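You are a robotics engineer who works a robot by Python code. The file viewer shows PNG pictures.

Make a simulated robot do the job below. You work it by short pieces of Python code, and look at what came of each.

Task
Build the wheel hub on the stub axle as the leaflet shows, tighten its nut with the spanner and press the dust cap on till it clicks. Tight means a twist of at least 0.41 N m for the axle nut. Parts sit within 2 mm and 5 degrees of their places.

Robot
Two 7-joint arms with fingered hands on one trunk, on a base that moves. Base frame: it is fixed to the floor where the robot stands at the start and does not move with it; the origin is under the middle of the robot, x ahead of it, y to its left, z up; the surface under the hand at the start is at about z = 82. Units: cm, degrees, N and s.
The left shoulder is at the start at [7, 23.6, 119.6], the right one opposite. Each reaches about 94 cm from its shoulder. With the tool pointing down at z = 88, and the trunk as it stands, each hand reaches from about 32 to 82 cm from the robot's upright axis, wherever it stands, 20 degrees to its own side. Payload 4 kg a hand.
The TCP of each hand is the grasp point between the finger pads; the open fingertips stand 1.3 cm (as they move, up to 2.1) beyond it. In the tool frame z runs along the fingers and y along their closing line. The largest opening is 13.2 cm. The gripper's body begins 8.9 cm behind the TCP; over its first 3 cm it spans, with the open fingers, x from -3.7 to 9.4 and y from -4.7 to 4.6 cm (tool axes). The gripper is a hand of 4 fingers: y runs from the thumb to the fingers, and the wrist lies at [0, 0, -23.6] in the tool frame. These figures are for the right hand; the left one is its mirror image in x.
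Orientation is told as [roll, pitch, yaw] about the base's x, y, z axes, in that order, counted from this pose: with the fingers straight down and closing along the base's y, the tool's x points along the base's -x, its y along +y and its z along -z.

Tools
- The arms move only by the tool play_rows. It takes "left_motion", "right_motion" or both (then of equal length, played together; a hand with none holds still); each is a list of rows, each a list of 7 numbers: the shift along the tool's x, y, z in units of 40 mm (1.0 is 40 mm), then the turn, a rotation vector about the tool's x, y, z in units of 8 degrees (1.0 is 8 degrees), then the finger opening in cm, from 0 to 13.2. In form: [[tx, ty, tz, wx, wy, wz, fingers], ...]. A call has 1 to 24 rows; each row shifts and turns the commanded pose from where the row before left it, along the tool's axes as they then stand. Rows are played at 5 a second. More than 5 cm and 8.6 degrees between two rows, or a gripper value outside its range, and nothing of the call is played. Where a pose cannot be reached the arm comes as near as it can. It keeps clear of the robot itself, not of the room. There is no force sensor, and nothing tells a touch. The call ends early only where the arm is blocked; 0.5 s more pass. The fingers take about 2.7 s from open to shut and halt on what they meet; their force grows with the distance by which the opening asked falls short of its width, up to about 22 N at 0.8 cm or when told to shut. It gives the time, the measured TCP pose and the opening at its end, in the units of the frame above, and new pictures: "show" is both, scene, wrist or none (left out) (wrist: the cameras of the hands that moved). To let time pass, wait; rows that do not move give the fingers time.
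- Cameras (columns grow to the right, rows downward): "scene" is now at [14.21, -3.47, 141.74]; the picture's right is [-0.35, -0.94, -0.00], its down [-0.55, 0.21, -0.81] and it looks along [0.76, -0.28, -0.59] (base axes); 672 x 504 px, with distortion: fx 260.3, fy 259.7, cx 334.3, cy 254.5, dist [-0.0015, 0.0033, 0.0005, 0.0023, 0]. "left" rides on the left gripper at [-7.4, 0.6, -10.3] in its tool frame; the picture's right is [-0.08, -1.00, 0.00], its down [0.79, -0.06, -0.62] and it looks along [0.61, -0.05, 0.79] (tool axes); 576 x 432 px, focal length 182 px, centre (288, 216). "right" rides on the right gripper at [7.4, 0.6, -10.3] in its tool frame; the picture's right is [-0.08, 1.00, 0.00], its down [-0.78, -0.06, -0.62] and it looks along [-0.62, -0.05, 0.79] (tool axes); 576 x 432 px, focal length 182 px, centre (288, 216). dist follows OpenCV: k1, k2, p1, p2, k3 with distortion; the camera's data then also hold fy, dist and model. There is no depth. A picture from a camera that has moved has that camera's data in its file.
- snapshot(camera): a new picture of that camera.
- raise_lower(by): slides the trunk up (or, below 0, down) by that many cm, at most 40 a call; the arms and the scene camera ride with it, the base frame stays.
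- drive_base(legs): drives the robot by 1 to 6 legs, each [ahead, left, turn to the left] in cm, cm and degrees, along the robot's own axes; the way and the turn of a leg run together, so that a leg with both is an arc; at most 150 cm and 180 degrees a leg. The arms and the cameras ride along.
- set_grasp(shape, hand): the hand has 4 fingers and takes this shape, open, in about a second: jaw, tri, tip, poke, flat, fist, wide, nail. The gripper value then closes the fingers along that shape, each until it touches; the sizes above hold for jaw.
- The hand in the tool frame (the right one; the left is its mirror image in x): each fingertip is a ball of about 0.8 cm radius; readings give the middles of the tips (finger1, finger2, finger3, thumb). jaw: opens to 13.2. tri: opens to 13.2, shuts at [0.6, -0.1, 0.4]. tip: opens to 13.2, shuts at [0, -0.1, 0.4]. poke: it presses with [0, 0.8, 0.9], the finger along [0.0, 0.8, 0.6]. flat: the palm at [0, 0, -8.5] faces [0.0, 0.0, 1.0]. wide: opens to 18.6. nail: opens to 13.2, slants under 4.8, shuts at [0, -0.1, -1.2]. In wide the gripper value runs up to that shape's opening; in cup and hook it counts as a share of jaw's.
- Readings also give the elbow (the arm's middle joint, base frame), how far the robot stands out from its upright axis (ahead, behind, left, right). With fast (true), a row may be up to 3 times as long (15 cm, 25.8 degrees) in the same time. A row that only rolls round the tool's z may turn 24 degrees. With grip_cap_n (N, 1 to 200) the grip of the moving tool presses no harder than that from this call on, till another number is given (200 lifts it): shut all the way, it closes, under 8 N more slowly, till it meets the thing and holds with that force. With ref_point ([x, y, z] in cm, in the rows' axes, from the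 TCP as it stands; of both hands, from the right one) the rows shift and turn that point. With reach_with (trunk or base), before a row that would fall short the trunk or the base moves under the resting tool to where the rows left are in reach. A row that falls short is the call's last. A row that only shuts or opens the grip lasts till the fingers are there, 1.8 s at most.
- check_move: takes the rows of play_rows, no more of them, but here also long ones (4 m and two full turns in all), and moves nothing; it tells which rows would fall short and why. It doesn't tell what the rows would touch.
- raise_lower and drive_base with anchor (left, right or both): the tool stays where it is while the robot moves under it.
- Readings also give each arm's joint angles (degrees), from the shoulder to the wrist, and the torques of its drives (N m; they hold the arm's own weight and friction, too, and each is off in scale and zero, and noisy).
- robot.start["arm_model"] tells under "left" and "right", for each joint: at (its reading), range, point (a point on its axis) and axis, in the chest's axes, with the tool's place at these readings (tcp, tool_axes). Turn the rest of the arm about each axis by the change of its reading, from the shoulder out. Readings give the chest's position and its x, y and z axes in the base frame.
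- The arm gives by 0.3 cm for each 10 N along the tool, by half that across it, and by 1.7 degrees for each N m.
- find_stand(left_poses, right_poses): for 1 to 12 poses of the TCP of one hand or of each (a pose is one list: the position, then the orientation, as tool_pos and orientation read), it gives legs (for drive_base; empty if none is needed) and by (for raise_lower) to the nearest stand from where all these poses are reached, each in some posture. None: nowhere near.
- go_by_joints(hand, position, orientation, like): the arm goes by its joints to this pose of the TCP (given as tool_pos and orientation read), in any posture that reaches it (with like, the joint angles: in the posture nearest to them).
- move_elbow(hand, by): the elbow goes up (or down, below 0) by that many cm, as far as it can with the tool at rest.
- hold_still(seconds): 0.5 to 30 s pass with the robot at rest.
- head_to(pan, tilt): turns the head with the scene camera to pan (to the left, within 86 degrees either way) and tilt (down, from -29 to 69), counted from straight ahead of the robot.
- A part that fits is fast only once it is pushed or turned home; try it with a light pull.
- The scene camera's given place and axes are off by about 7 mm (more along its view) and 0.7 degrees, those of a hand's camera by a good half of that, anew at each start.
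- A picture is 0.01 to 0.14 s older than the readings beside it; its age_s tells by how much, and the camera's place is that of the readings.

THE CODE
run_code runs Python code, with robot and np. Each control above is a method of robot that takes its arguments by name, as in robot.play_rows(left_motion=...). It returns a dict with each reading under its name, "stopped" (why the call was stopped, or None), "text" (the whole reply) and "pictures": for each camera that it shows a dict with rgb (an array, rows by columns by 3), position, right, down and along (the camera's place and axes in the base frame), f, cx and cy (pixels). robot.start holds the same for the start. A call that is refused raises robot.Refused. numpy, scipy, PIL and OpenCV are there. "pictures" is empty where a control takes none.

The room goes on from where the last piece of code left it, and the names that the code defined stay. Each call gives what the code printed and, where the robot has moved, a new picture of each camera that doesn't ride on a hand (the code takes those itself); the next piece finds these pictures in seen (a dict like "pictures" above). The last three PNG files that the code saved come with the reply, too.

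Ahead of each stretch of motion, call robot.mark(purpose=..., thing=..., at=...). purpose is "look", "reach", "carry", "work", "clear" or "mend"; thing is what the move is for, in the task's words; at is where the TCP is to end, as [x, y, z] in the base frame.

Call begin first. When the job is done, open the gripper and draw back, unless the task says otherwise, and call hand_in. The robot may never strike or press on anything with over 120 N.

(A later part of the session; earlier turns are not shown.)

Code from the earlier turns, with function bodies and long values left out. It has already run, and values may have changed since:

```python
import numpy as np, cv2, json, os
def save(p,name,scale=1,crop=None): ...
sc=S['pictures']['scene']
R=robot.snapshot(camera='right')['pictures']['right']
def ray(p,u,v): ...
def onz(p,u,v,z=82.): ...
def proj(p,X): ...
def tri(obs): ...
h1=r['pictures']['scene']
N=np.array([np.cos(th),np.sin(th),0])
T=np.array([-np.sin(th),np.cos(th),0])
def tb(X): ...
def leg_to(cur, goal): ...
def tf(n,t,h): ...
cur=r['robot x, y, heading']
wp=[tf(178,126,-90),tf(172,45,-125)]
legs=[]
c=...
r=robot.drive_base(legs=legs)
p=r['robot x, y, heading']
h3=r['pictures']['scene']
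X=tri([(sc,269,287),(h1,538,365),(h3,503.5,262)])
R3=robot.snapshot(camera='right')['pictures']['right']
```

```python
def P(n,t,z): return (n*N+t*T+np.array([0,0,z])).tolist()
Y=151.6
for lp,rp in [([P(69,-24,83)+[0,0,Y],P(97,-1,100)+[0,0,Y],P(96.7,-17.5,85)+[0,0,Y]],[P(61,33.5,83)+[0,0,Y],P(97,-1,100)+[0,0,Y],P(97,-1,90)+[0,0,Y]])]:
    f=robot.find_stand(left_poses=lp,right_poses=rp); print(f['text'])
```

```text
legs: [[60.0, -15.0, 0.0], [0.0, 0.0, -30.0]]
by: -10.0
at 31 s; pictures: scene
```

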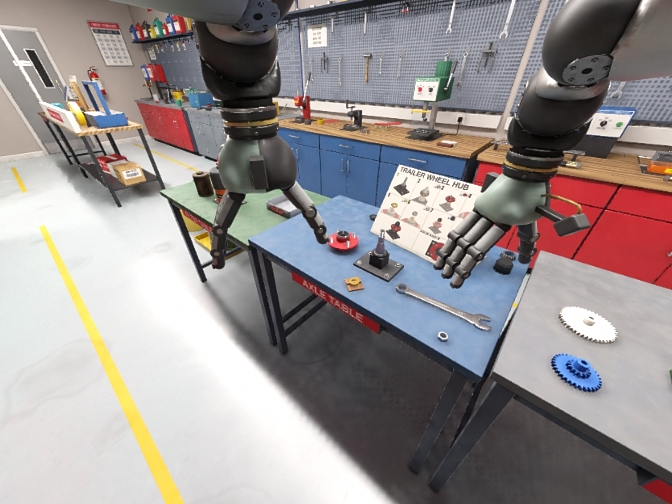

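```python
from scipy.spatial.transform import Rotation as Ro, Slerp
from scipy.optimize import least_squares
AM=robot.start['arm_model']
R0=np.diag([-1.,1,-1])
def ori2R(o): return Ro.from_euler('xyz',o,degrees=True).as_matrix()@R0
def R2ori(Rm): return Ro.from_matrix(Rm@R0.T).as_euler('xyz',degrees=True)
def fk(h,q,full=False):
    m=AM[h];Rm=np.eye(3);t=np.zeros(3);pts=[]
    for i in range(7):
        a=np.array(m['axis'][i]);a=a/np.linalg.norm(a);p=np.array(m['point'][i])
        pts.append(Rm@p+t)
        Ri=Ro.from_rotvec(a*np.radians(q[i]-m['at'][i])).as_matrix()
        t=t+Rm@(p-Ri@p);Rm=Rm@Ri
    out=(Rm@np.array(m['tcp'])+t, Rm@np.array(m['tool_axes']).T)
    return out+(np.array(pts),) if full else out
def ik(h,p,Rm,q0,w=0.002,marg=3):
    rg=np.array(AM[h]['range']);lo=rg[:,0]+marg;hi=rg[:,1]-marg;q0=np.clip(q0,lo+.1,hi-.1)
    def f(q):
        a,b=fk(h,q);return np.r_[a-p,20*Ro.from_matrix(b@Rm.T).as_rotvec(),w*(q-q0)]
    s=least_squares(f,q0,bounds=(lo,hi));return s.x,np.linalg.norm(s.fun[:6])
qL=np.array(r['left_joint angles']);qR=np.array(r['right_joint angles'])
print(r['text'])
# robot at N=Nr,T=Tr facing -N ; chest z=cz
def chestp(n,t,z,Nr,Tr,cz): return np.array([Nr-n-0.3,Tr-t,z-cz])
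for Nr,Tr,cz in [(136,3,119.6),(136,3,110),(134,4,110),(138,5,108)]:
    print(Nr,Tr,cz)
    for nm,h,pt in [('big','right',(61,33.5,83)),('cap','right',(70.5,34,84)),('axle','right',(97,-1,100)),('axle','right',(97,-1,88)),('small','left',(69,-24,83)),('hub','left',(96.7,-17.5,85)),('axle','left',(97,-1,100)),('washer','left',(112,-0.5,84)),('nut','right',(113,30,83))]:
        q,e=ik(h,chestp(*pt,Nr,Tr,cz),ori2R([0,0,0]),qL if h=='left' else qR);print('  ',nm,h,np.round(q),round(e,2))
```

```text
time_s: 30.9
left_tool_pos: [132.75, -62.59, 120.32]
left_orientation: [0.1, -0.1, -152.9]
left_finger_gap: 13.18
left_shape: jaw
left_fingertips: [[-2.29, 7.35, 0.49], [-0.1, 7.37, 0.5], [2.28, 7.45, 0.46], [-0.02, -7.65, 0.36]]
left_joint angles: [150.6, -1.1, -121.8, 82.3, -69.3, 64.1, -102.6]
left_joint torques: [14.55, 5.7, 2.43, -6.61, 0.05, 0.08, -0.12]
left_elbow: [163.14, -71.65, 149.22]
right_tool_pos: [123.3, -29.43, 114.57]
right_orientation: [0.1, 0.0, -152.9]
right_finger_gap: 13.17
right_shape: jaw
right_fingertips: [[2.39, 7.37, 0.45], [0.03, 7.34, 0.46], [-2.27, 7.41, 0.49], [0.0, -7.53, 0.3]]
right_joint angles: [-5.3, 140.2, 21.8, 115.7, -72.5, 49.0, 46.4]
right_joint torques: [8.43, 5.85, 7.09, -8.44, -0.02, -0.03, 0.06]
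right_elbow: [144.84, -7.87, 146.84]
trunk travel left (down, up): [-67.5, 26.5]
robot x, y, heading: [176.23, -42.43, -152.8]
stands out: [58.4, 28.8, 30.2, 53.4]
chest position: [176.46, -42.17, 119.59]
chest axes: [[-0.8905, -0.455, -0.0018], [0.455, -0.8905, 0.0015], [-0.0023, 0.0005, 1.0]]
head pan, tilt: [-14.9, 36.0]
cut short: leg 1
136 3 119.6
   big right [-63. 144.  30.  82. -30.  18.  52.] 10.49
   cap right [-63. 144.  33.  86. -41.  20.  52.] 4.68
   axle right [-63. 144.  81. 132. -58.  16. 103.] 9.35
   axle right [-63. 144.  59. 134. -41.   3.  95.] 11.65
   small left [ 105.   18. -144.   63.  -50.   34. -130.] 0.0
   hub left [ 126.   32. -144.  131.  -47.    3.  -94.] 0.0
   axle left [ 136.   15. -117.  124.  -54.   30.  -72.] 0.0
   washer left [ 105.    3. -112.  141.  -65.   -6.  -46.] 0.02
   nut right [-63. 120.  36. 141. -61.  -1.  71.] 5.66
136 3 110
   big right [-63. 144.  44.  75. -48.  23.  44.] 7.91
   cap right [-63. 144.  49.  78. -64.  24.  42.] 2.6
   axle right [-55. 144.  88. 128. -62.  29. 106.] 9.09
   axle right [-63. 144.  76. 132. -55.  14. 102.] 9.61
   small left [ 116.   18. -144.   65.  -57.   40. -132.] 0.0
   hub left [ 140.   36. -139.  135.  -54.   18.  -93.] 0.0
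   axle left [ 145.   18. -112.  119.  -60.   44.  -77.] 0.0
   washer left [105.   8. -89. 141. -81.  15. -46.] 1.48
   nut right [-59. 114.  59. 141. -81.  23.  71.] 7.8
134 4 110
   big right [-63. 144.  45.  77. -50.  23.  45.] 6.98
   cap right [-63. 144.  51.  81. -66.  24.  44.] 1.8
   axle right [-54. 144.  88. 131. -60.  30. 110.] 9.46
   axle right [-63. 144.  77. 135. -54.  13. 105.] 10.1
   small left [ 118.   22. -144.   72.  -56.   37. -130.] 0.0
   hub left [ 142.   39. -140.  139.  -54.   17.  -92.] 0.0
   axle left [ 147.   20. -111.  123.  -59.   44.  -74.] 0.0
   washer left [105.   6. -89. 141. -81.  18. -44.] 2.79
   nut right [-63. 115.  62. 141. -81.  25.  73.] 9.17
138 5 108
   big right [-63. 144.  47.  75. -48.  22.  45.] 9.14
   cap right [-63. 144.  53.  78. -65.  23.  42.] 3.84
   axle right [-54. 144.  88. 125. -60.  29. 104.] 10.46
   axle right [-63. 144.  78. 130. -54.  15. 101.] 10.74
   small left [ 113.   16. -144.   55.  -62.   45. -141.] 0.0
   hub left [ 143.   38. -140.  131.  -56.   22.  -99.] 0.0
   axle left [ 147.   19. -115.  116.  -62.   47.  -84.] 0.0
   washer left [108.  15. -88. 141. -81.  20. -52.] 1.61
   nut right [-59. 121.  65. 141. -81.  27.  79.] 6.91
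at 31 s; pictures: none, as the robot has not moved
```

```python
rng=np.random.default_rng(0)
def ikall(h,p,Rm,n=25):
    rg=np.array(AM[h]['range']);out=[]
    for i in range(n):
        q0=rg[:,0]+(rg[:,1]-rg[:,0])*rng.uniform(.1,.9,7)
        q,e=ik(h,p,Rm,q0,w=0.0005)
        if e<0.1:
            mg=np.min(np.minimum(q-rg[:,0],rg[:,1]-q)); out.append((mg,q,fk(h,q,True)[2][3]))
    out.sort(key=lambda a:-a[0]);return out
Nr,Tr,cz=136,3,112
for nm,h,pt in [('big','right',(61,33.5,83)),('axle','right',(97,-1,100)),('hub','left',(96.7,-17.5,85))]:
    o=ikall(h,chestp(*pt,Nr,Tr,cz),ori2R([0,0,0]),16)
    print(nm)
    for mg,q,e in o[:8]: print('   ',round(mg),np.round(q),e)
```

```text
big
    10 [  66.    6.    6.   38.  -11. -105.  -87.] [ 39.46 -27.13 -11.21]
    10 [  66.    5.   -1.   38.   11. -105. -105.] [ 39.52 -26.51 -11.22]
    3 [  83.    1.    2.    5.   46.  -87. -138.] [ 41.53 -24.18  -0.95]
    3 [  83.    1.    2.    5.   46.  -87. -138.] [ 41.53 -24.18  -0.95]
axle
    22 [ 148.    4. -117.  112.  -45.   45.  113.] [ 26.37 -22.82  28.86]
    3 [125.   8. -92. 108. -81.  34. 102.] [ 35.23 -25.03  20.04]
    3 [125.   8. -92. 108. -81.  34. 102.] [ 35.23 -25.03  20.04]
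    3 [125.   8. -92. 108. -81.  34. 102.] [ 35.23 -25.03  20.04]
hub
    3 [ 110.   48. -105.  133.  -81.   10.  -96.] [30.89 47.48  8.13]
    3 [-44. 144.  41. 134. -53.  15. -93.] [28.59 42.49 19.6 ]
    3 [ 110.   48. -105.  133.  -81.   10.  -96.] [30.89 47.48  8.13]
at 31 s; pictures: none, as the robot has not moved
```

```python
_M={h:dict(ax=[np.array(a)/np.linalg.norm(a) for a in AM[h]['axis']],pt=[np.array(p) for p in AM[h]['point']],at=np.array(AM[h]['at']),rg=np.array(AM[h]['range']),tcp=np.array(AM[h]['tcp']),R=np.array(AM[h]['tool_axes']).T) for h in AM}
def skew(a): return np.array([[0,-a[2],a[1]],[a[2],0,-a[0]],[-a[1],a[0],0]])
for h in _M: _M[h]['K']=[skew(a) for a in _M[h]['ax']];_M[h]['K2']=[k@k for k in _M[h]['K']]
def fkj(h,q):
    m=_M[h];Rm=np.eye(3);t=np.zeros(3);pts=np.zeros((7,3));axs=np.zeros((7,3));d=np.radians(q-m['at'])
    for i in range(7):
        p=m['pt'][i];pts[i]=Rm@p+t;axs[i]=Rm@m['ax'][i]
        Ri=np.eye(3)+np.sin(d[i])*m['K'][i]+(1-np.cos(d[i]))*m['K2'][i]
        t=t+Rm@(p-Ri@p);Rm=Rm@Ri
    P_=Rm@m['tcp']+t
    return P_,Rm@m['R'],np.vstack([np.cross(axs,P_-pts).T,20*axs.T]),pts
def ik2(h,p,Rm,q0,it=60,cen=0.0):
    rg=_M[h]['rg'];q=np.array(q0,float);mid=rg.mean(1);half=(rg[:,1]-rg[:,0])/2
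    for k in range(it):
        a,b,J,_=fkj(h,q);e=np.r_[p-a,20*cv2.Rodrigues(Rm@b.T)[0].ravel()]
        if cen==0 and np.linalg.norm(e)<0.01:break
        W=np.ones(7)
        for _ in range(2):
            Jw=J*W;Ji=Jw.T@np.linalg.inv(Jw@Jw.T+1.0*np.eye(6));dq=W*(Ji@e)
            if cen and k<it-8:
                g=-((q-mid)/half)**7*cen;dq=dq+W*(g-Ji@(Jw@g))
            qq=q+np.degrees(dq);bad=((qq<rg[:,0]+1)&(dq<0))|((qq>rg[:,1]-1)&(dq>0))
            if not bad.any():break
            W[bad]=0
        s=min(1,0.4/max(np.abs(dq).max(),1e-9));q=np.clip(q+np.degrees(dq*s),rg[:,0]+1,rg[:,1]-1)
    a,b,J,pts=fkj(h,q);return q,np.linalg.norm(np.r_[p-a,20*cv2.Rodrigues(Rm@b.T)[0].ravel()]),pts
def ikall(h,p,Rm,n=25):
    rg=_M[h]['rg'];out=[]
    for i in range(n):
        q,e,pts=ik2(h,p,Rm,rg[:,0]+(rg[:,1]-rg[:,0])*rng.uniform(.1,.9,7),it=70,cen=0.3)
        if e<0.1 and not any(np.abs(q-o[1]).max()<15 for o in out):
            out.append((np.min(np.minimum(q-rg[:,0],rg[:,1]-q)),q,pts[3]))
    out.sort(key=lambda a:-a[0]);return out
for Nr,Tr,cz in [(136,3,114),(146,0,120),(146,0,135),(152,0,130)]:
  print(Nr,Tr,cz)
  for nm,h,pt in [('big','right',(61,33.5,83)),('cap','right',(70.5,34,84)),('axle','right',(97,-1,100)),('nut','right',(113,30,83)),('hub','left',(96.7,-17.5,85)),('small','left',(69,-24,83))]:
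    o=ikall(h,chestp(*pt,Nr,Tr,cz),ori2R([0,0,0]),20)
    for mg,q,e in o[:3]: print('   ',nm,round(mg),np.round(q),e)
```

```text
136 3 114
    big 17 [ 74.  10.   6.  19. -43. -94. -58.] [ 40.42 -29.48  -6.3 ]
    big 15 [  68.    4.   -4.   31.   31. -100. -122.] [ 40.03 -25.47  -9.91]
    cap 10 [ 105.   29. -122.   62.  -74.   23.   33.] [ 37.66 -37.93   6.78]
    cap 10 [107. -13. 127.  65.  67.  29. 128.] [ 40.06 -17.87   8.57]
    axle 21 [ 134.    7. -105.  111.  -63.   37.  108.] [ 32.11 -24.4   23.92]
    hub 11 [ 117.   45. -118.  133.  -71.    8.  -96.] [30.88 46.38 10.84]
    hub 6 [-51. 141.  46. 134. -58.  11. -94.] [30.1  43.66 16.45]
    small 14 [ 105.   22. -127.   59.  -70.   28. -142.] [39.2  34.35  6.78]
    small 7 [104. -16. 125.  59.  70.  27. -43.] [40.19 16.66  6.62]
146 0 120
    cap 18 [ 69.   9.   4.  20. -12. -90. -88.] [ 39.79 -29.31  -9.13]
    axle 19 [ 124.    7. -114.   98.  -65.   31.   91.] [ 36.13 -24.59  18.72]
    nut 5 [ 100.   69. -116.  139.  -76.  -10.   67.] [ 21.6  -54.88   1.41]
    nut 1 [123. -22. 145. 140.  41.  -6.  81.] [ 35.59 -11.99  15.93]
    hub 15 [ 104.   34. -117.  108.  -69.    6. -108.] [36.39 40.89  6.26]
146 0 135
    axle 18 [ 103.    6. -115.   95.  -66.   11.   88.] [ 40.87 -24.32   6.9 ]
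    nut 17 [ 52.  65. -89. 120. -67. -29.  49.] [ 20.46 -53.63 -10.48]
    nut 1 [ 95. -22. 146. 122.  39. -21.  92.] [ 39.64 -11.99   0.36]
    hub 19 [  80.   32. -110.   94.  -65.  -10. -119.] [36.91 39.86 -6.47]
    hub 7 [   9.    4.  -17.   99.   21. -108.   86.] [ 15.05  25.16 -33.82]
152 0 130
    axle 17 [ 108.    3. -116.   82.  -67.   22.   79.] [ 40.14 -22.49   9.88]
    nut 16 [  76.   61. -105.  117.  -68.  -18.   53.] [ 25.23 -52.45  -5.12]
    nut 1 [  -8.    2.    7.  121.    9. -114. -105.] [  4.94 -25.31 -34.7 ]
    nut 1 [105. -21. 146. 120.  39.  -9.  93.] [ 39.14 -12.28   6.36]
    hub 18 [  88.   28. -113.   86.  -66.    0. -122.] [38.65 37.48 -2.16]
    hub 3 [  19.    1.  -12.   93.   13. -112.   90.] [ 21.21  23.49 -31.69]
at 31 s; pictures: none, as the robot has not moved
```

```python
qRu=np.array([124,7,-114,98,-65,31,91.]);qLu=np.array([104,34,-117,108,-69,6,-108.])
def tochest(n,t,z,Nr,Tr,hd,cz):
    v=np.array([Nr-n,Tr-t]);a=np.radians(hd);v=np.array([[np.cos(a),np.sin(a)],[-np.sin(a),np.cos(a)]])@v
    return np.array([v[0]-0.3,v[1],z-cz])
def mg(h,q): rg=_M[h]['rg'];return np.min(np.minimum(q-rg[:,0],rg[:,1]-q))
for cz in (104,112,120,128):
    for y in (-10,-24,-32):
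        q=qRu.copy();last=None
        for x in np.arange(50,82,1.):
            q,e,_=ik2('right',np.array([x,y,83-cz]),ori2R([0,0,0]),q,it=25,cen=0.2)
            if e<0.05 and mg('right',q)>3: last=(x,np.round(q))
        print(cz,y,last)
items=[('big','right',(61,33.5,83)),('bigup','right',(61,33.5,95)),('cap','right',(70.5,34,84)),('axle','right',(97,-1,102)),('axlelo','right',(97,-1,89)),('nut','right',(113,30,83)),('span','right',(102,25,83)),('washR','right',(112,-.5,84)),('washL','left',(112,-.5,84)),('hub','left',(96.7,-17.5,85)),('axle','left',(97,-1,105)),('small','left',(69,-24,83))]
for st in [(136,3,0,114),(136,3,12,114),(138,3,20,114),(133,3,0,114),(142,0,0,114)]:
    print(st)
    for nm,h,pt in items:
        q,e,_=ik2(h,tochest(*pt,*st),ori2R([0,0,0]),qRu if h=='right' else qLu,it=60,cen=0.2);print('   ',nm,h,np.round(q),round(e,2),round(mg(h,q)))
```

```text
104 -10 (np.float64(69.0), array([ 111.,   -5., -139.,   41.,  -72.,   52.,   45.]))
104 -24 (np.float64(70.0), array([ 111.,    8., -139.,   40.,  -76.,   48.,   29.]))
104 -32 (np.float64(69.0), array([ 111.,   16., -138.,   41.,  -78.,   44.,   21.]))
112 -10 (np.float64(70.0), array([ 101.,   -6., -137.,   33.,  -70.,   46.,   43.]))
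112 -24 (np.float64(71.0), array([ 100.,    7., -134.,   33.,  -74.,   42.,   28.]))
112 -32 (np.float64(71.0), array([ 100.,   11., -141.,   29.,  -72.,   47.,   21.]))
120 -10 (np.float64(70.0), array([  92.,   -8., -138.,   27.,  -65.,   43.,   44.]))
120 -24 (np.float64(71.0), array([  91.,    5., -133.,   26.,  -69.,   39.,   28.]))
120 -32 (np.float64(71.0), array([  91.,   10., -140.,   24.,  -65.,   45.,   24.]))
128 -10 (np.float64(69.0), array([  83.,   -9., -142.,   23.,  -57.,   42.,   49.]))
128 -24 (np.float64(70.0), array([  83.,    4., -135.,   22.,  -61.,   38.,   31.]))
128 -32 (np.float64(70.0), array([  83.,   10., -141.,   21.,  -57.,   44.,   29.]))
(136, 3, 0, 114)
    big right [  97.    9. -144.   27.  -63.   51.   29.] 2.51 3
    bigup right [ 102.    3. -136.   10.  -83.   51.    4.] 5.21 1
    cap right [ 105.   29. -122.   62.  -74.   23.   33.] 0.0 10
    axle right [ 137.    7. -105.  110.  -64.   40.  107.] 0.0 20
    axlelo right [ 120.    4. -109.  114.  -63.   21.  110.] 0.0 21
    nut right [ -9.  92. -12.  98. -83.  43.   2.] 22.75 1
    span right [ 79.  51. -72.  98. -83.  13.  48.] 21.51 1
    washR right [ 115.   -5. -103.  134.  -62.    8.  138.] 0.0 10
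    washL left [ 87.   2. -86. 108. -83.  16. -74.] 15.69 1
    hub left [ 117.   45. -118.  133.  -71.    8.  -96.] 0.0 11
    axle left [ 142.   19. -107.  117.  -67.   44.  -80.] 0.0 17
    small left [ 105.   22. -127.   59.  -70.   28. -142.] 0.0 14
(136, 3, 12, 114)
    big right [  98.   27. -130.   31.  -76.   35.    5.] 0.0 8
    bigup right [ 109.   22. -145.   27.  -83.   50.   -2.] 1.1 1
    cap right [ 110.   51. -122.   77.  -76.   16.   24.] 0.0 8
    axle right [ 138.   20. -107.  120.  -66.   39.  102.] 0.0 18
    axlelo right [ 121.   17. -111.  124.  -64.   18.  105.] 0.0 20
    nut right [ 25.  80. -15.  98. -83.  25.  10.] 33.83 1
    span right [ 11.  74.   9.  98. -83.  13.  15.] 31.62 1
    washR right [ 90.   0. -89.  98. -83.  19.  99.] 16.67 1
    washL left [ 116.   -2. -104.  137.  -61.    7.  -42.] 0.0 7
    hub left [ 115.   29. -116.  122.  -67.   12.  -89.] 0.0 17
    axle left [ 141.    6. -105.  107.  -64.   45.  -75.] 0.0 20
    small left [ 100.   -5. -142.   33.  -64.   48. -134.] 0.0 5
(138, 3, 20, 114)
    big right [  99.   40. -127.   34.  -78.   29.   -4.] 0.0 6
    bigup right [ 115.   35. -145.   35.  -83.   44.   -6.] 0.32 1
    cap right [ 112.   62. -123.   78.  -79.   13.   14.] 0.0 5
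    axle right [ 140.   29. -111.  124.  -69.   38.   95.] 0.0 15
    axlelo right [ 121.   28. -114.  128.  -67.   17.   98.] 0.0 16
    nut right [ 42.  81.  -7.  98. -83.  33. -20.] 51.61 1
    span right [-46. 113.  34.  98. -83.  39.  16.] 18.55 1
    washR right [ 97.  15. -91.  98. -83.  28.  87.] 19.14 1
    washL left [ 116.   -7. -104.  129.  -61.   10.  -45.] 0.0 15
    hub left [ 114.   17. -115.  111.  -65.   15.  -88.] 0.0 19
    axle left [ 140.   -4. -106.   96.  -63.   48.  -75.] 0.0 19
    small left [ 101.   -7. -132.   39.  -57.   37. -123.] 3.78 15
(133, 3, 0, 114)
    big right [  98.    9. -145.   27.  -67.   50.   26.] 0.0 2
    bigup right [ 105.    6. -139.   19.  -83.   51.    8.] 3.25 1
    cap right [ 107.   35. -121.   74.  -73.   20.   38.] 0.0 11
    axle right [ 137.    8. -101.  115.  -63.   40.  112.] 0.0 21
    axlelo right [ 121.    4. -107.  119.  -62.   20.  115.] 0.0 22
    nut right [  7.  84. -19.  98. -83.  36.  -2.] 24.3 1
    span right [ 77.  52. -71.  98. -83.  15.  45.] 23.56 1
    washR right [ 115.   -8. -100.  137.  -63.    7.  145.] 0.0 7
    washL left [ 86.  -4. -88. 108. -83.  18. -69.] 16.56 1
    hub left [ 118.   46. -118.  139.  -71.    7.  -91.] 0.0 5
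    axle left [ 142.   20. -103.  123.  -66.   44.  -74.] 0.0 18
    small left [ 107.   28. -124.   70.  -70.   22. -138.] 0.0 14
(142, 0, 0, 114)
    big right [ 102.   22. -132.   47.  -53.   25.   34.] 6.88 15
    bigup right [100.  29. -89.  47. -83.  -5.  17.] 8.67 1
    cap right [  99.   12. -145.   27.  -68.   51.   22.] 0.0 2
    axle right [ 136.    9. -112.  103.  -65.   41.   95.] 0.0 19
    axlelo right [ 119.    8. -113.  107.  -64.   22.   98.] 0.0 20
    nut right [ 10.  75.  10.  98. -83.  12.  15.] 30.59 1
    span right [ 114.   54. -119.  131.  -74.    5.   74.] 0.0 10
    washR right [ 114.    5. -108.  132.  -63.    9.  125.] 0.0 12
    washL left [ 115.    6. -108.  133.  -62.    9.  -55.] 0.0 11
    hub left [ 115.   37. -118.  120.  -70.   12. -100.] 0.0 14
    axle left [ 140.   10. -113.  103.  -66.   45.  -88.] 0.0 18
    small left [  94.    1. -139.   18.  -74.   48. -157.] 0.75 8
at 31 s; pictures: none, as the robot has not moved
```

```python
for n,(u,v,z) in dict(legR=(414,471,0),legG=(435,489,0),legL=(284,352,0)).items():
    X=onz(h3,u,v,z);print(n,X,tb(X))
for n,(u,v,z) in dict(st_nl=(285,306.5,82.2),st_nr=(429.5,339,82.2),stf_r=(429,291,82.2),stf_l=(308,269,82.2)).items():
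    X=onz(sc,u,v,z);print(n,X,tb(X))
for n,(u,v,z) in dict(st_nl=(550,403,82.2),f=(614,386,82.2)).items():
    X=onz(h1,u,v,z);print(n,X,tb(X))
X=tri([(R3,124,329),(h1,623,315),(sc,298,227)]);print(X,tb(X[0]))
X=tri([(R3,124,329),(h1,623,315)]);print(X,tb(X[0]))
X=tri([(R3,145,244),(h1,510,385),(sc,259,315),(h3,508,254)]);print(X,tb(X[0]))
rb=r['robot x, y, heading']
def robot2base(v,rb): 
    a=np.radians(rb[2]);return np.array([rb[0]+np.cos(a)*v[0]-np.sin(a)*v[1],rb[1]+np.sin(a)*v[0]+np.cos(a)*v[1],v[2]])
for yaw in (0,45,90):
    q,e,pts=ik2('right',np.array([52,-40,112-119.6]),ori2R([0,0,yaw]),qRu-[0,0,0,0,0,0,yaw],it=60,cen=0.2);print(yaw,np.round(q),e,pts[3])
```

```text
legR [120.38 -20.74   0.  ] [115.75  39.01   0.  ]
legG [124.55 -12.52   0.  ] [115.52  48.22   0.  ]
legL [ 77.96 -96.27   0.  ] [114.36 -47.61   0.  ]
st_nl [70.46 -8.28 82.2 ] [65.91 26.23 82.2 ]
st_nr [ 45.59 -42.19  82.2 ] [ 60.17 -15.43  82.2 ]
stf_r [ 60.9  -53.44  82.2 ] [ 78.99 -18.04  82.2 ]
stf_l [ 85.37 -19.71  82.2 ] [84.47 23.26 82.2 ]
st_nl [72.07 -9.45 82.2 ] [67.89 25.97 82.2 ]
f [ 87.31 -20.91  82.2 ] [86.75 23.14 82.2 ]
(array([ 74.34, -12.19, 108.07]), [11.632802091950706, 8.155530956813248, 12.724248811129055]) [ 71.19  24.64 108.07]
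(array([ 75.34, -10.84, 108.54]), [3.0300581204214434, 4.6387284154682416]) [ 71.43  26.3  108.54]
(array([70.26, -0.18, 82.94]), [1.7585653333798705, 6.524014191441818, 2.9406917217569113, 4.025970742372104]) [61.89 33.25 82.94]
0 [ 149.   41. -146.   89.  -83.   41.   29.] 0.0624119109895874 [ 22.85 -44.75  22.4 ]
45 [ 149.   41. -146.   88.  -83.   41.  -16.] 0.061549547883769526 [ 22.85 -44.75  22.4 ]
90 [ 149.   41. -146.   88.  -83.   41.  -61.] 0.060722998547336475 [ 22.85 -44.75  22.4 ]
at 31 s; pictures: none, as the robot has not moved
```

```python
ST={'r':r}
def pose(h,rr=None):
    rr=rr or ST['r'];return np.array(rr[h+'_tool_pos'],float),ori2R(rr[h+'_orientation'])
def rows_from(p0,R_0,poses):
    rows=[];p=p0;Rm=R_0
    for p1,R1,g in poses:
        rows.append(np.r_[Rm.T@(np.array(p1)-p)/4,Ro.from_matrix(Rm.T@R1).as_rotvec(degrees=True)/8,g].tolist());p=np.array(p1);Rm=R1
    return rows
p0,R_0=pose('right')
for tgt in [[(66,-28,100),(68,-28,83)],[(55,-24,105),(40,4,104),(40,4,90)]]:
    rows=rows_from(p0,R_0,[(robot2base(v,rb),ori2R([0,0,rb[2]+45]),8) for v in tgt])
    print(robot.check_move(right_motion=rows)['text'])
```

```text
right hand would fall short: row 1, 2 (row 1: joint 2, 5 at its end (1 is at the shoulder); short by 6.3 cm and 10.0 degrees; another posture of the arm reaches the last pose; with reach_with the robot looks for a place from which the rows are in reach)
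right fingertips at the last pose, as now bent (base frame): [[110.8, -48.8, 82.5], [110.1, -51.0, 82.5], [109.4, -53.1, 82.5], [95.9, -46.4, 82.6]]
right hand would fall short: row 2, 3 (row 2: joint 2, 5 at its end (1 is at the shoulder); short by 26.1 cm and 0.0 degrees; another posture of the arm reaches the last pose; with reach_with the robot looks for a place from which the rows are in reach)
right fingertips at the last pose, as now bent (base frame): [[150.3, -64.5, 89.5], [149.6, -66.7, 89.5], [148.9, -68.8, 89.5], [135.5, -62.1, 89.6]]
at 31 s; pictures: scene
```

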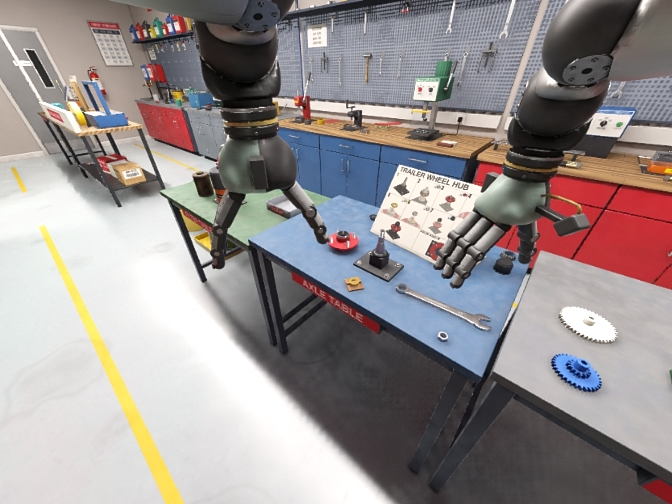

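```python
tg=np.array([50,-30,106.])
q,e,pts=ik2('right',tg-[0.3,0,119.6],ori2R([0,0,45]),qRu-[0,0,0,0,0,0,45],it=60,cen=0.2);print(np.round(q),e,pts[3])
q0=np.array(r['right_joint angles'])
for s in np.linspace(0,1,9):
    a,b,_,pts=fkj('right',q0+(q-q0)*s);print(a+[0,0,119.6],b[:,2],pts[3]+[0,0,119.6],tb(robot2base(a+[0,0,119.6],rb)))
qgo=q
```

```text
[ 141.   44. -131.  106.  -79.   32.    7.] 1.0658141036401503e-14 [ 25.14 -45.74  19.45]
[ 40.97 -35.22 114.93] [ 0. -0. -1.] [ 12.04 -44.69 146.77] [122.99  32.59 114.93]
[ 38.81 -42.57 114.47] [ 0.13  0.18 -0.98] [  4.84 -50.57 141.44] [118.15  38.52 114.47]
[ 37.89 -44.82 110.47] [ 0.21  0.37 -0.9 ] [  1.71 -54.93 133.68] [116.81  40.55 110.47]
[ 39.37 -42.07 105.79] [ 0.22  0.55 -0.81] [  3.24 -57.5  126.02] [118.25  37.78 105.79]
[ 42.11 -35.94 102.63] [ 0.14  0.66 -0.74] [  8.57 -58.18 120.92] [121.75  32.06 102.63]
[ 44.46 -29.18 101.33] [ 0.01  0.67 -0.74] [ 15.7  -57.07 119.99] [126.01  26.3  101.33]
[ 46.   -24.71 101.13] [-0.08  0.55 -0.83] [ 22.14 -54.41 123.5 ] [128.82  22.5  101.13]
[ 47.62 -24.75 102.1 ] [-0.09  0.32 -0.94] [ 25.74 -50.52 130.48] [127.88  21.19 102.1 ]
[ 49.7 -30.  106. ] [ 0.  0. -1.] [ 25.14 -45.74 139.05] [122.37  22.44 106.  ]
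at 31 s; pictures: none, as the robot has not moved
```

```python
robot.mark(purpose='reach',thing='inner wheel bearing',at=P(84,34,106))
r=robot.go_by_joints(hand='right',position=robot2base(tg,rb).tolist(),orientation=[0,0,((rb[2]+45+180)%360)-180],like=qgo.tolist());ST['r']=r
print(r['text'])
if r['stopped'] is None:
    cur=r['robot x, y, heading']
    lg=leg_to(cur,tf(135.5,5,-172));print(lg)
    r=robot.drive_base(legs=[lg]);ST['r']=r
    p=r['robot x, y, heading'];print(r['text'],tb(np.array([p[0],p[1],0])),p[2]+28.4)
```

```text
time_s: 37.5
left_tool_pos: [132.57, -62.64, 120.21]
left_orientation: [0.1, 0.0, -152.9]
left_finger_gap: 13.18
left_shape: jaw
left_fingertips: [[-2.29, 7.35, 0.49], [-0.1, 7.37, 0.5], [2.28, 7.45, 0.46], [-0.02, -7.65, 0.36]]
left_joint angles: [150.5, -1.1, -121.6, 82.1, -69.9, 64.0, -102.9]
left_joint torques: [15.37, 6.27, 3.45, -5.95, -0.03, 0.0, -0.01]
left_elbow: [163.11, -71.73, 148.74]
right_tool_pos: [118.07, -38.56, 106.04]
right_orientation: [-0.2, 0.0, -108.0]
right_finger_gap: 13.17
right_shape: jaw
right_fingertips: [[2.39, 7.37, 0.45], [0.03, 7.34, 0.46], [-2.27, 7.41, 0.49], [0.0, -7.53, 0.3]]
right_joint angles: [140.0, 43.8, -128.9, 105.6, -80.4, 32.0, 7.5]
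right_joint torques: [14.99, -4.46, 9.15, -5.63, -0.2, 0.09, 0.11]
right_elbow: [132.95, -12.89, 138.68]
trunk travel left (down, up): [-67.5, 26.5]
robot x, y, heading: [176.23, -42.43, -152.8]
stands out: [58.5, 28.8, 30.2, 54.4]
chest position: [176.09, -42.27, 119.37]
chest axes: [[-0.8905, -0.455, -0.0032], [0.455, -0.8905, 0.0013], [-0.0035, -0.0003, 1.0]]
head pan, tilt: [-14.9, 36.0]
[57.24016087688132, 14.767193609349517, -47.599999999999994]
time_s: 41.8
left_tool_pos: [76.71, -40.8, 120.09]
left_orientation: [0.1, 0.2, 159.3]
left_finger_gap: 13.18
left_shape: jaw
left_fingertips: [[-2.29, 7.35, 0.49], [-0.1, 7.37, 0.5], [2.28, 7.45, 0.46], [-0.02, -7.65, 0.36]]
left_joint angles: [150.5, -1.2, -121.7, 82.0, -69.9, 64.0, -103.0]
left_joint torques: [16.05, 6.58, 3.3, -6.24, -0.09, -0.04, -0.05]
left_elbow: [90.52, -69.56, 148.94]
right_tool_pos: [84.86, -13.93, 105.99]
right_orientation: [-0.1, 0.1, -155.6]
right_finger_gap: 13.17
right_shape: jaw
right_fingertips: [[2.39, 7.37, 0.45], [0.03, 7.34, 0.46], [-2.27, 7.41, 0.49], [0.0, -7.53, 0.3]]
right_joint angles: [139.9, 43.8, -128.9, 105.6, -80.4, 32.0, 7.4]
right_joint torques: [15.24, -3.84, 9.34, -5.25, -0.25, 0.05, 0.14]
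right_elbow: [113.74, -7.63, 138.77]
trunk travel left (down, up): [-67.4, 26.6]
robot x, y, heading: [121.69, -60.03, 159.4]
stands out: [58.6, 28.8, 30.2, 54.4]
chest position: [121.21, -59.32, 119.49]
chest axes: [[-0.9362, 0.3514, -0.0039], [-0.3514, -0.9362, 0.0014], [-0.0031, 0.0027, 1.0]]
head pan, tilt: [-14.9, 36.0] [135.6    5.07   0.  ] 187.8
at 42 s; pictures: scene
```

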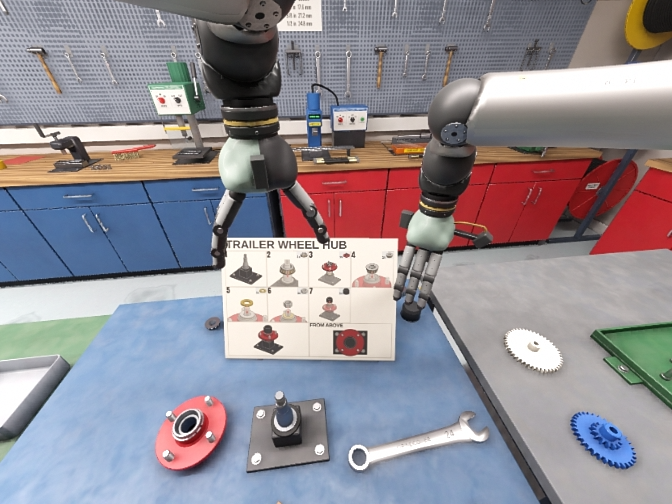

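```python
def snap(cam,n=1):
    ps=[robot.snapshot(camera=cam)['pictures'][cam] for _ in range(n)]
    p=dict(ps[0]);p['rgb']=np.clip(np.mean([q['rgb'].astype(float) for q in ps],0)+.5,0,255).astype(np.uint8);return p
s4=snap('scene',6);R4=snap('right',4);L4=snap('left',4)
save(s4,'s.png',7,(215,230,405,370));save(R4,'r.png',2);save(L4,'l.png',2)
```

```text
at 42 s; pictures: s.png, r.png, l.png
```

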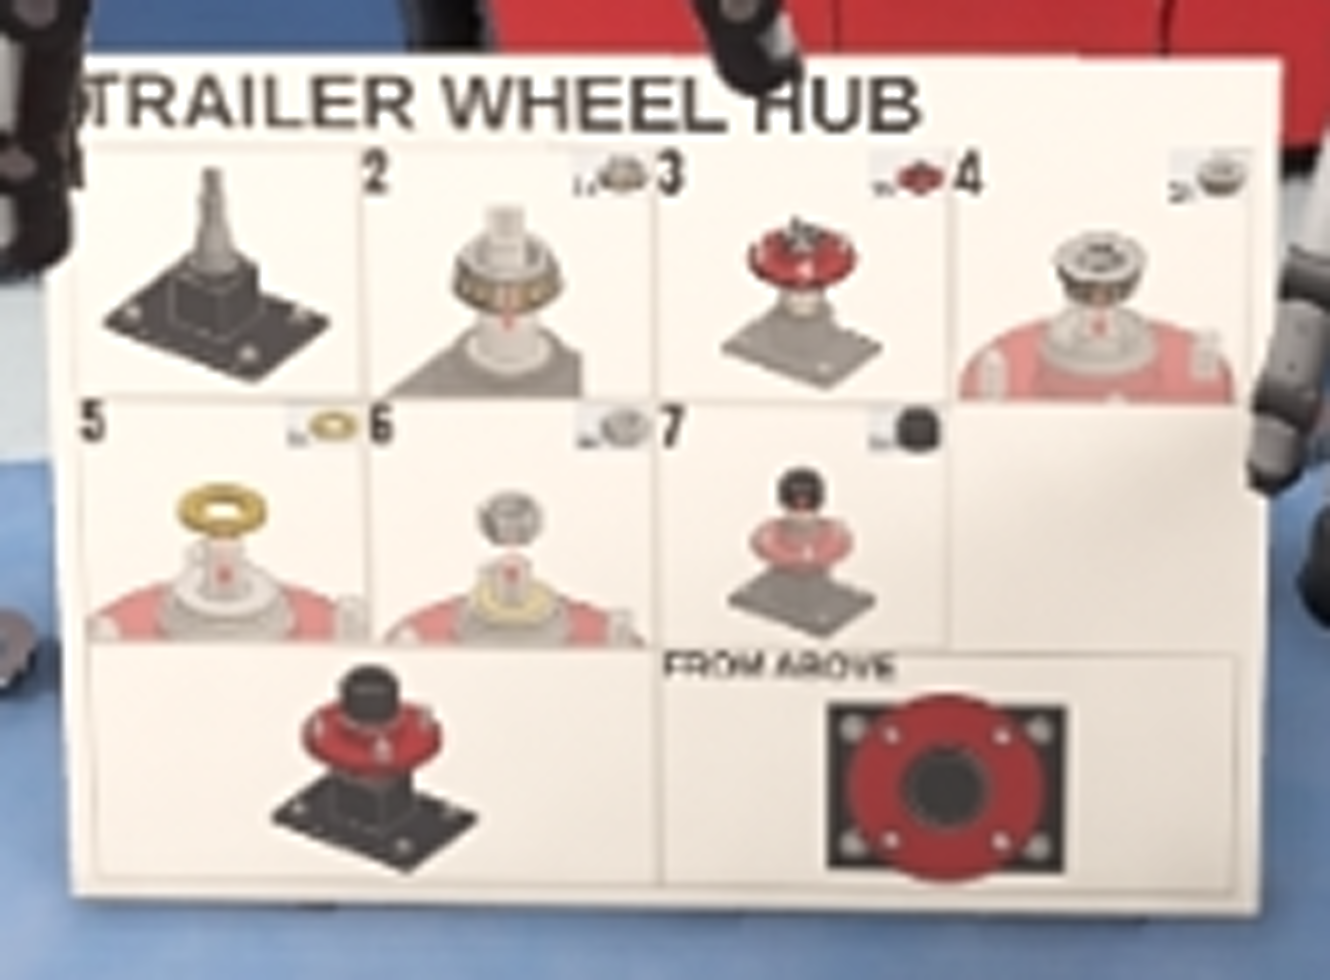

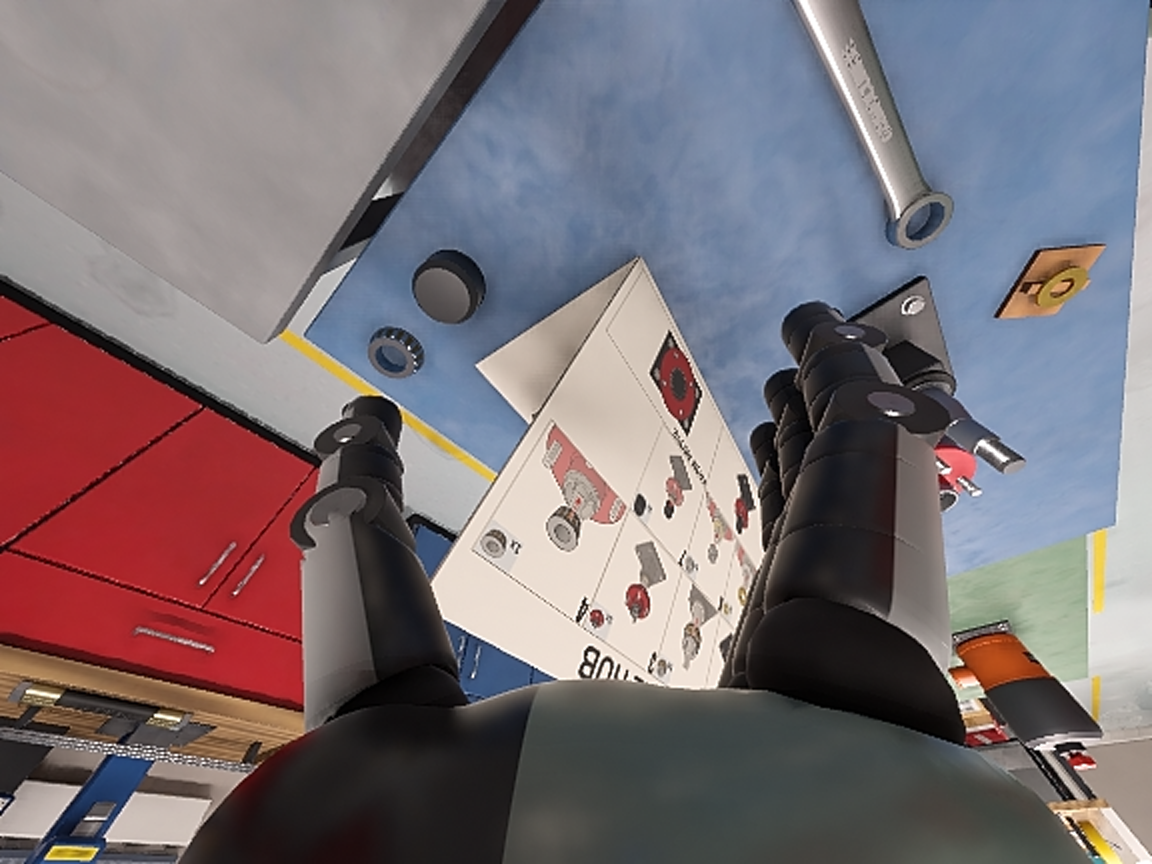

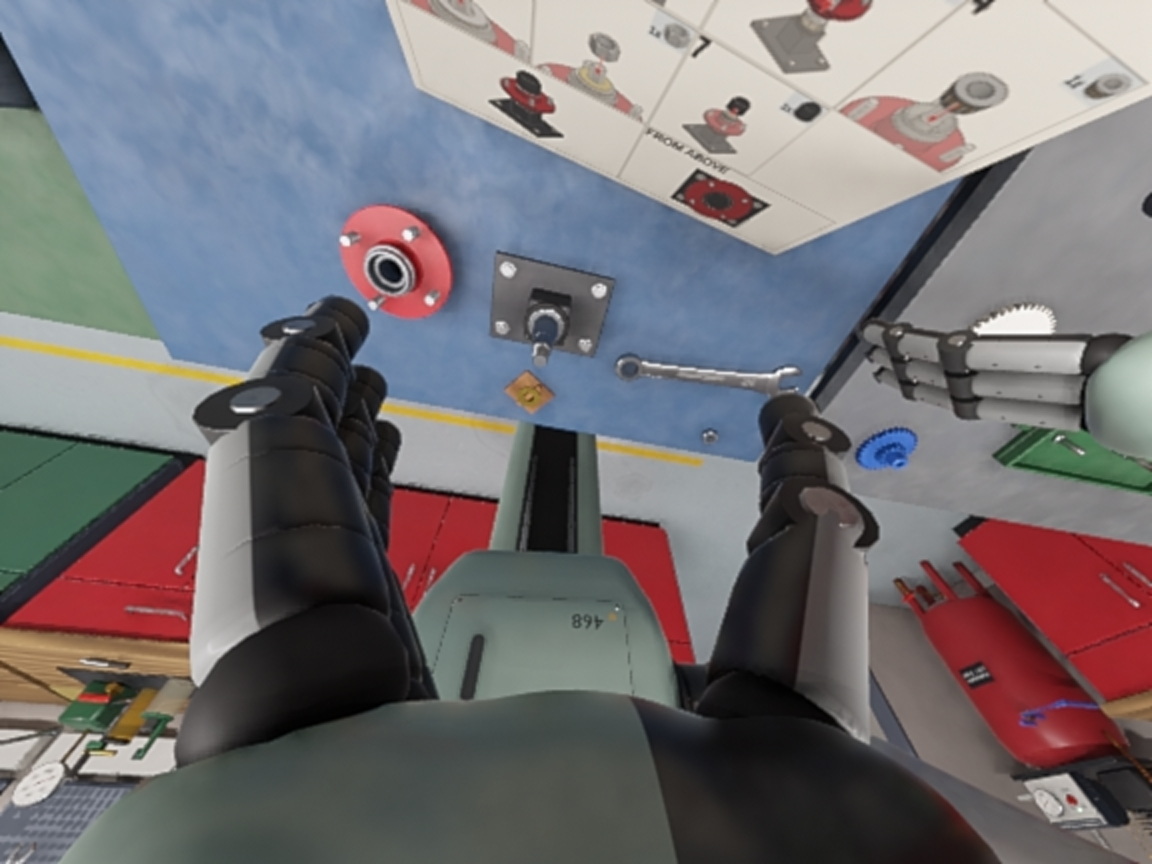

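```python
robot.mark(purpose='look',thing='axle and parts on the table',at=r['right_tool_pos'])
r=robot.head_to(pan=-10,tilt=58);ST['r']=r
s5=snap('scene',6);save(s5,'s.png',4,(130,190,560,440))
save(R4,'r.png',5,(400,70,576,270));save(L4,'l.png',5,(160,90,420,230))
```

```text
at 43 s; pictures: scene, s.png, r.png, l.png
```

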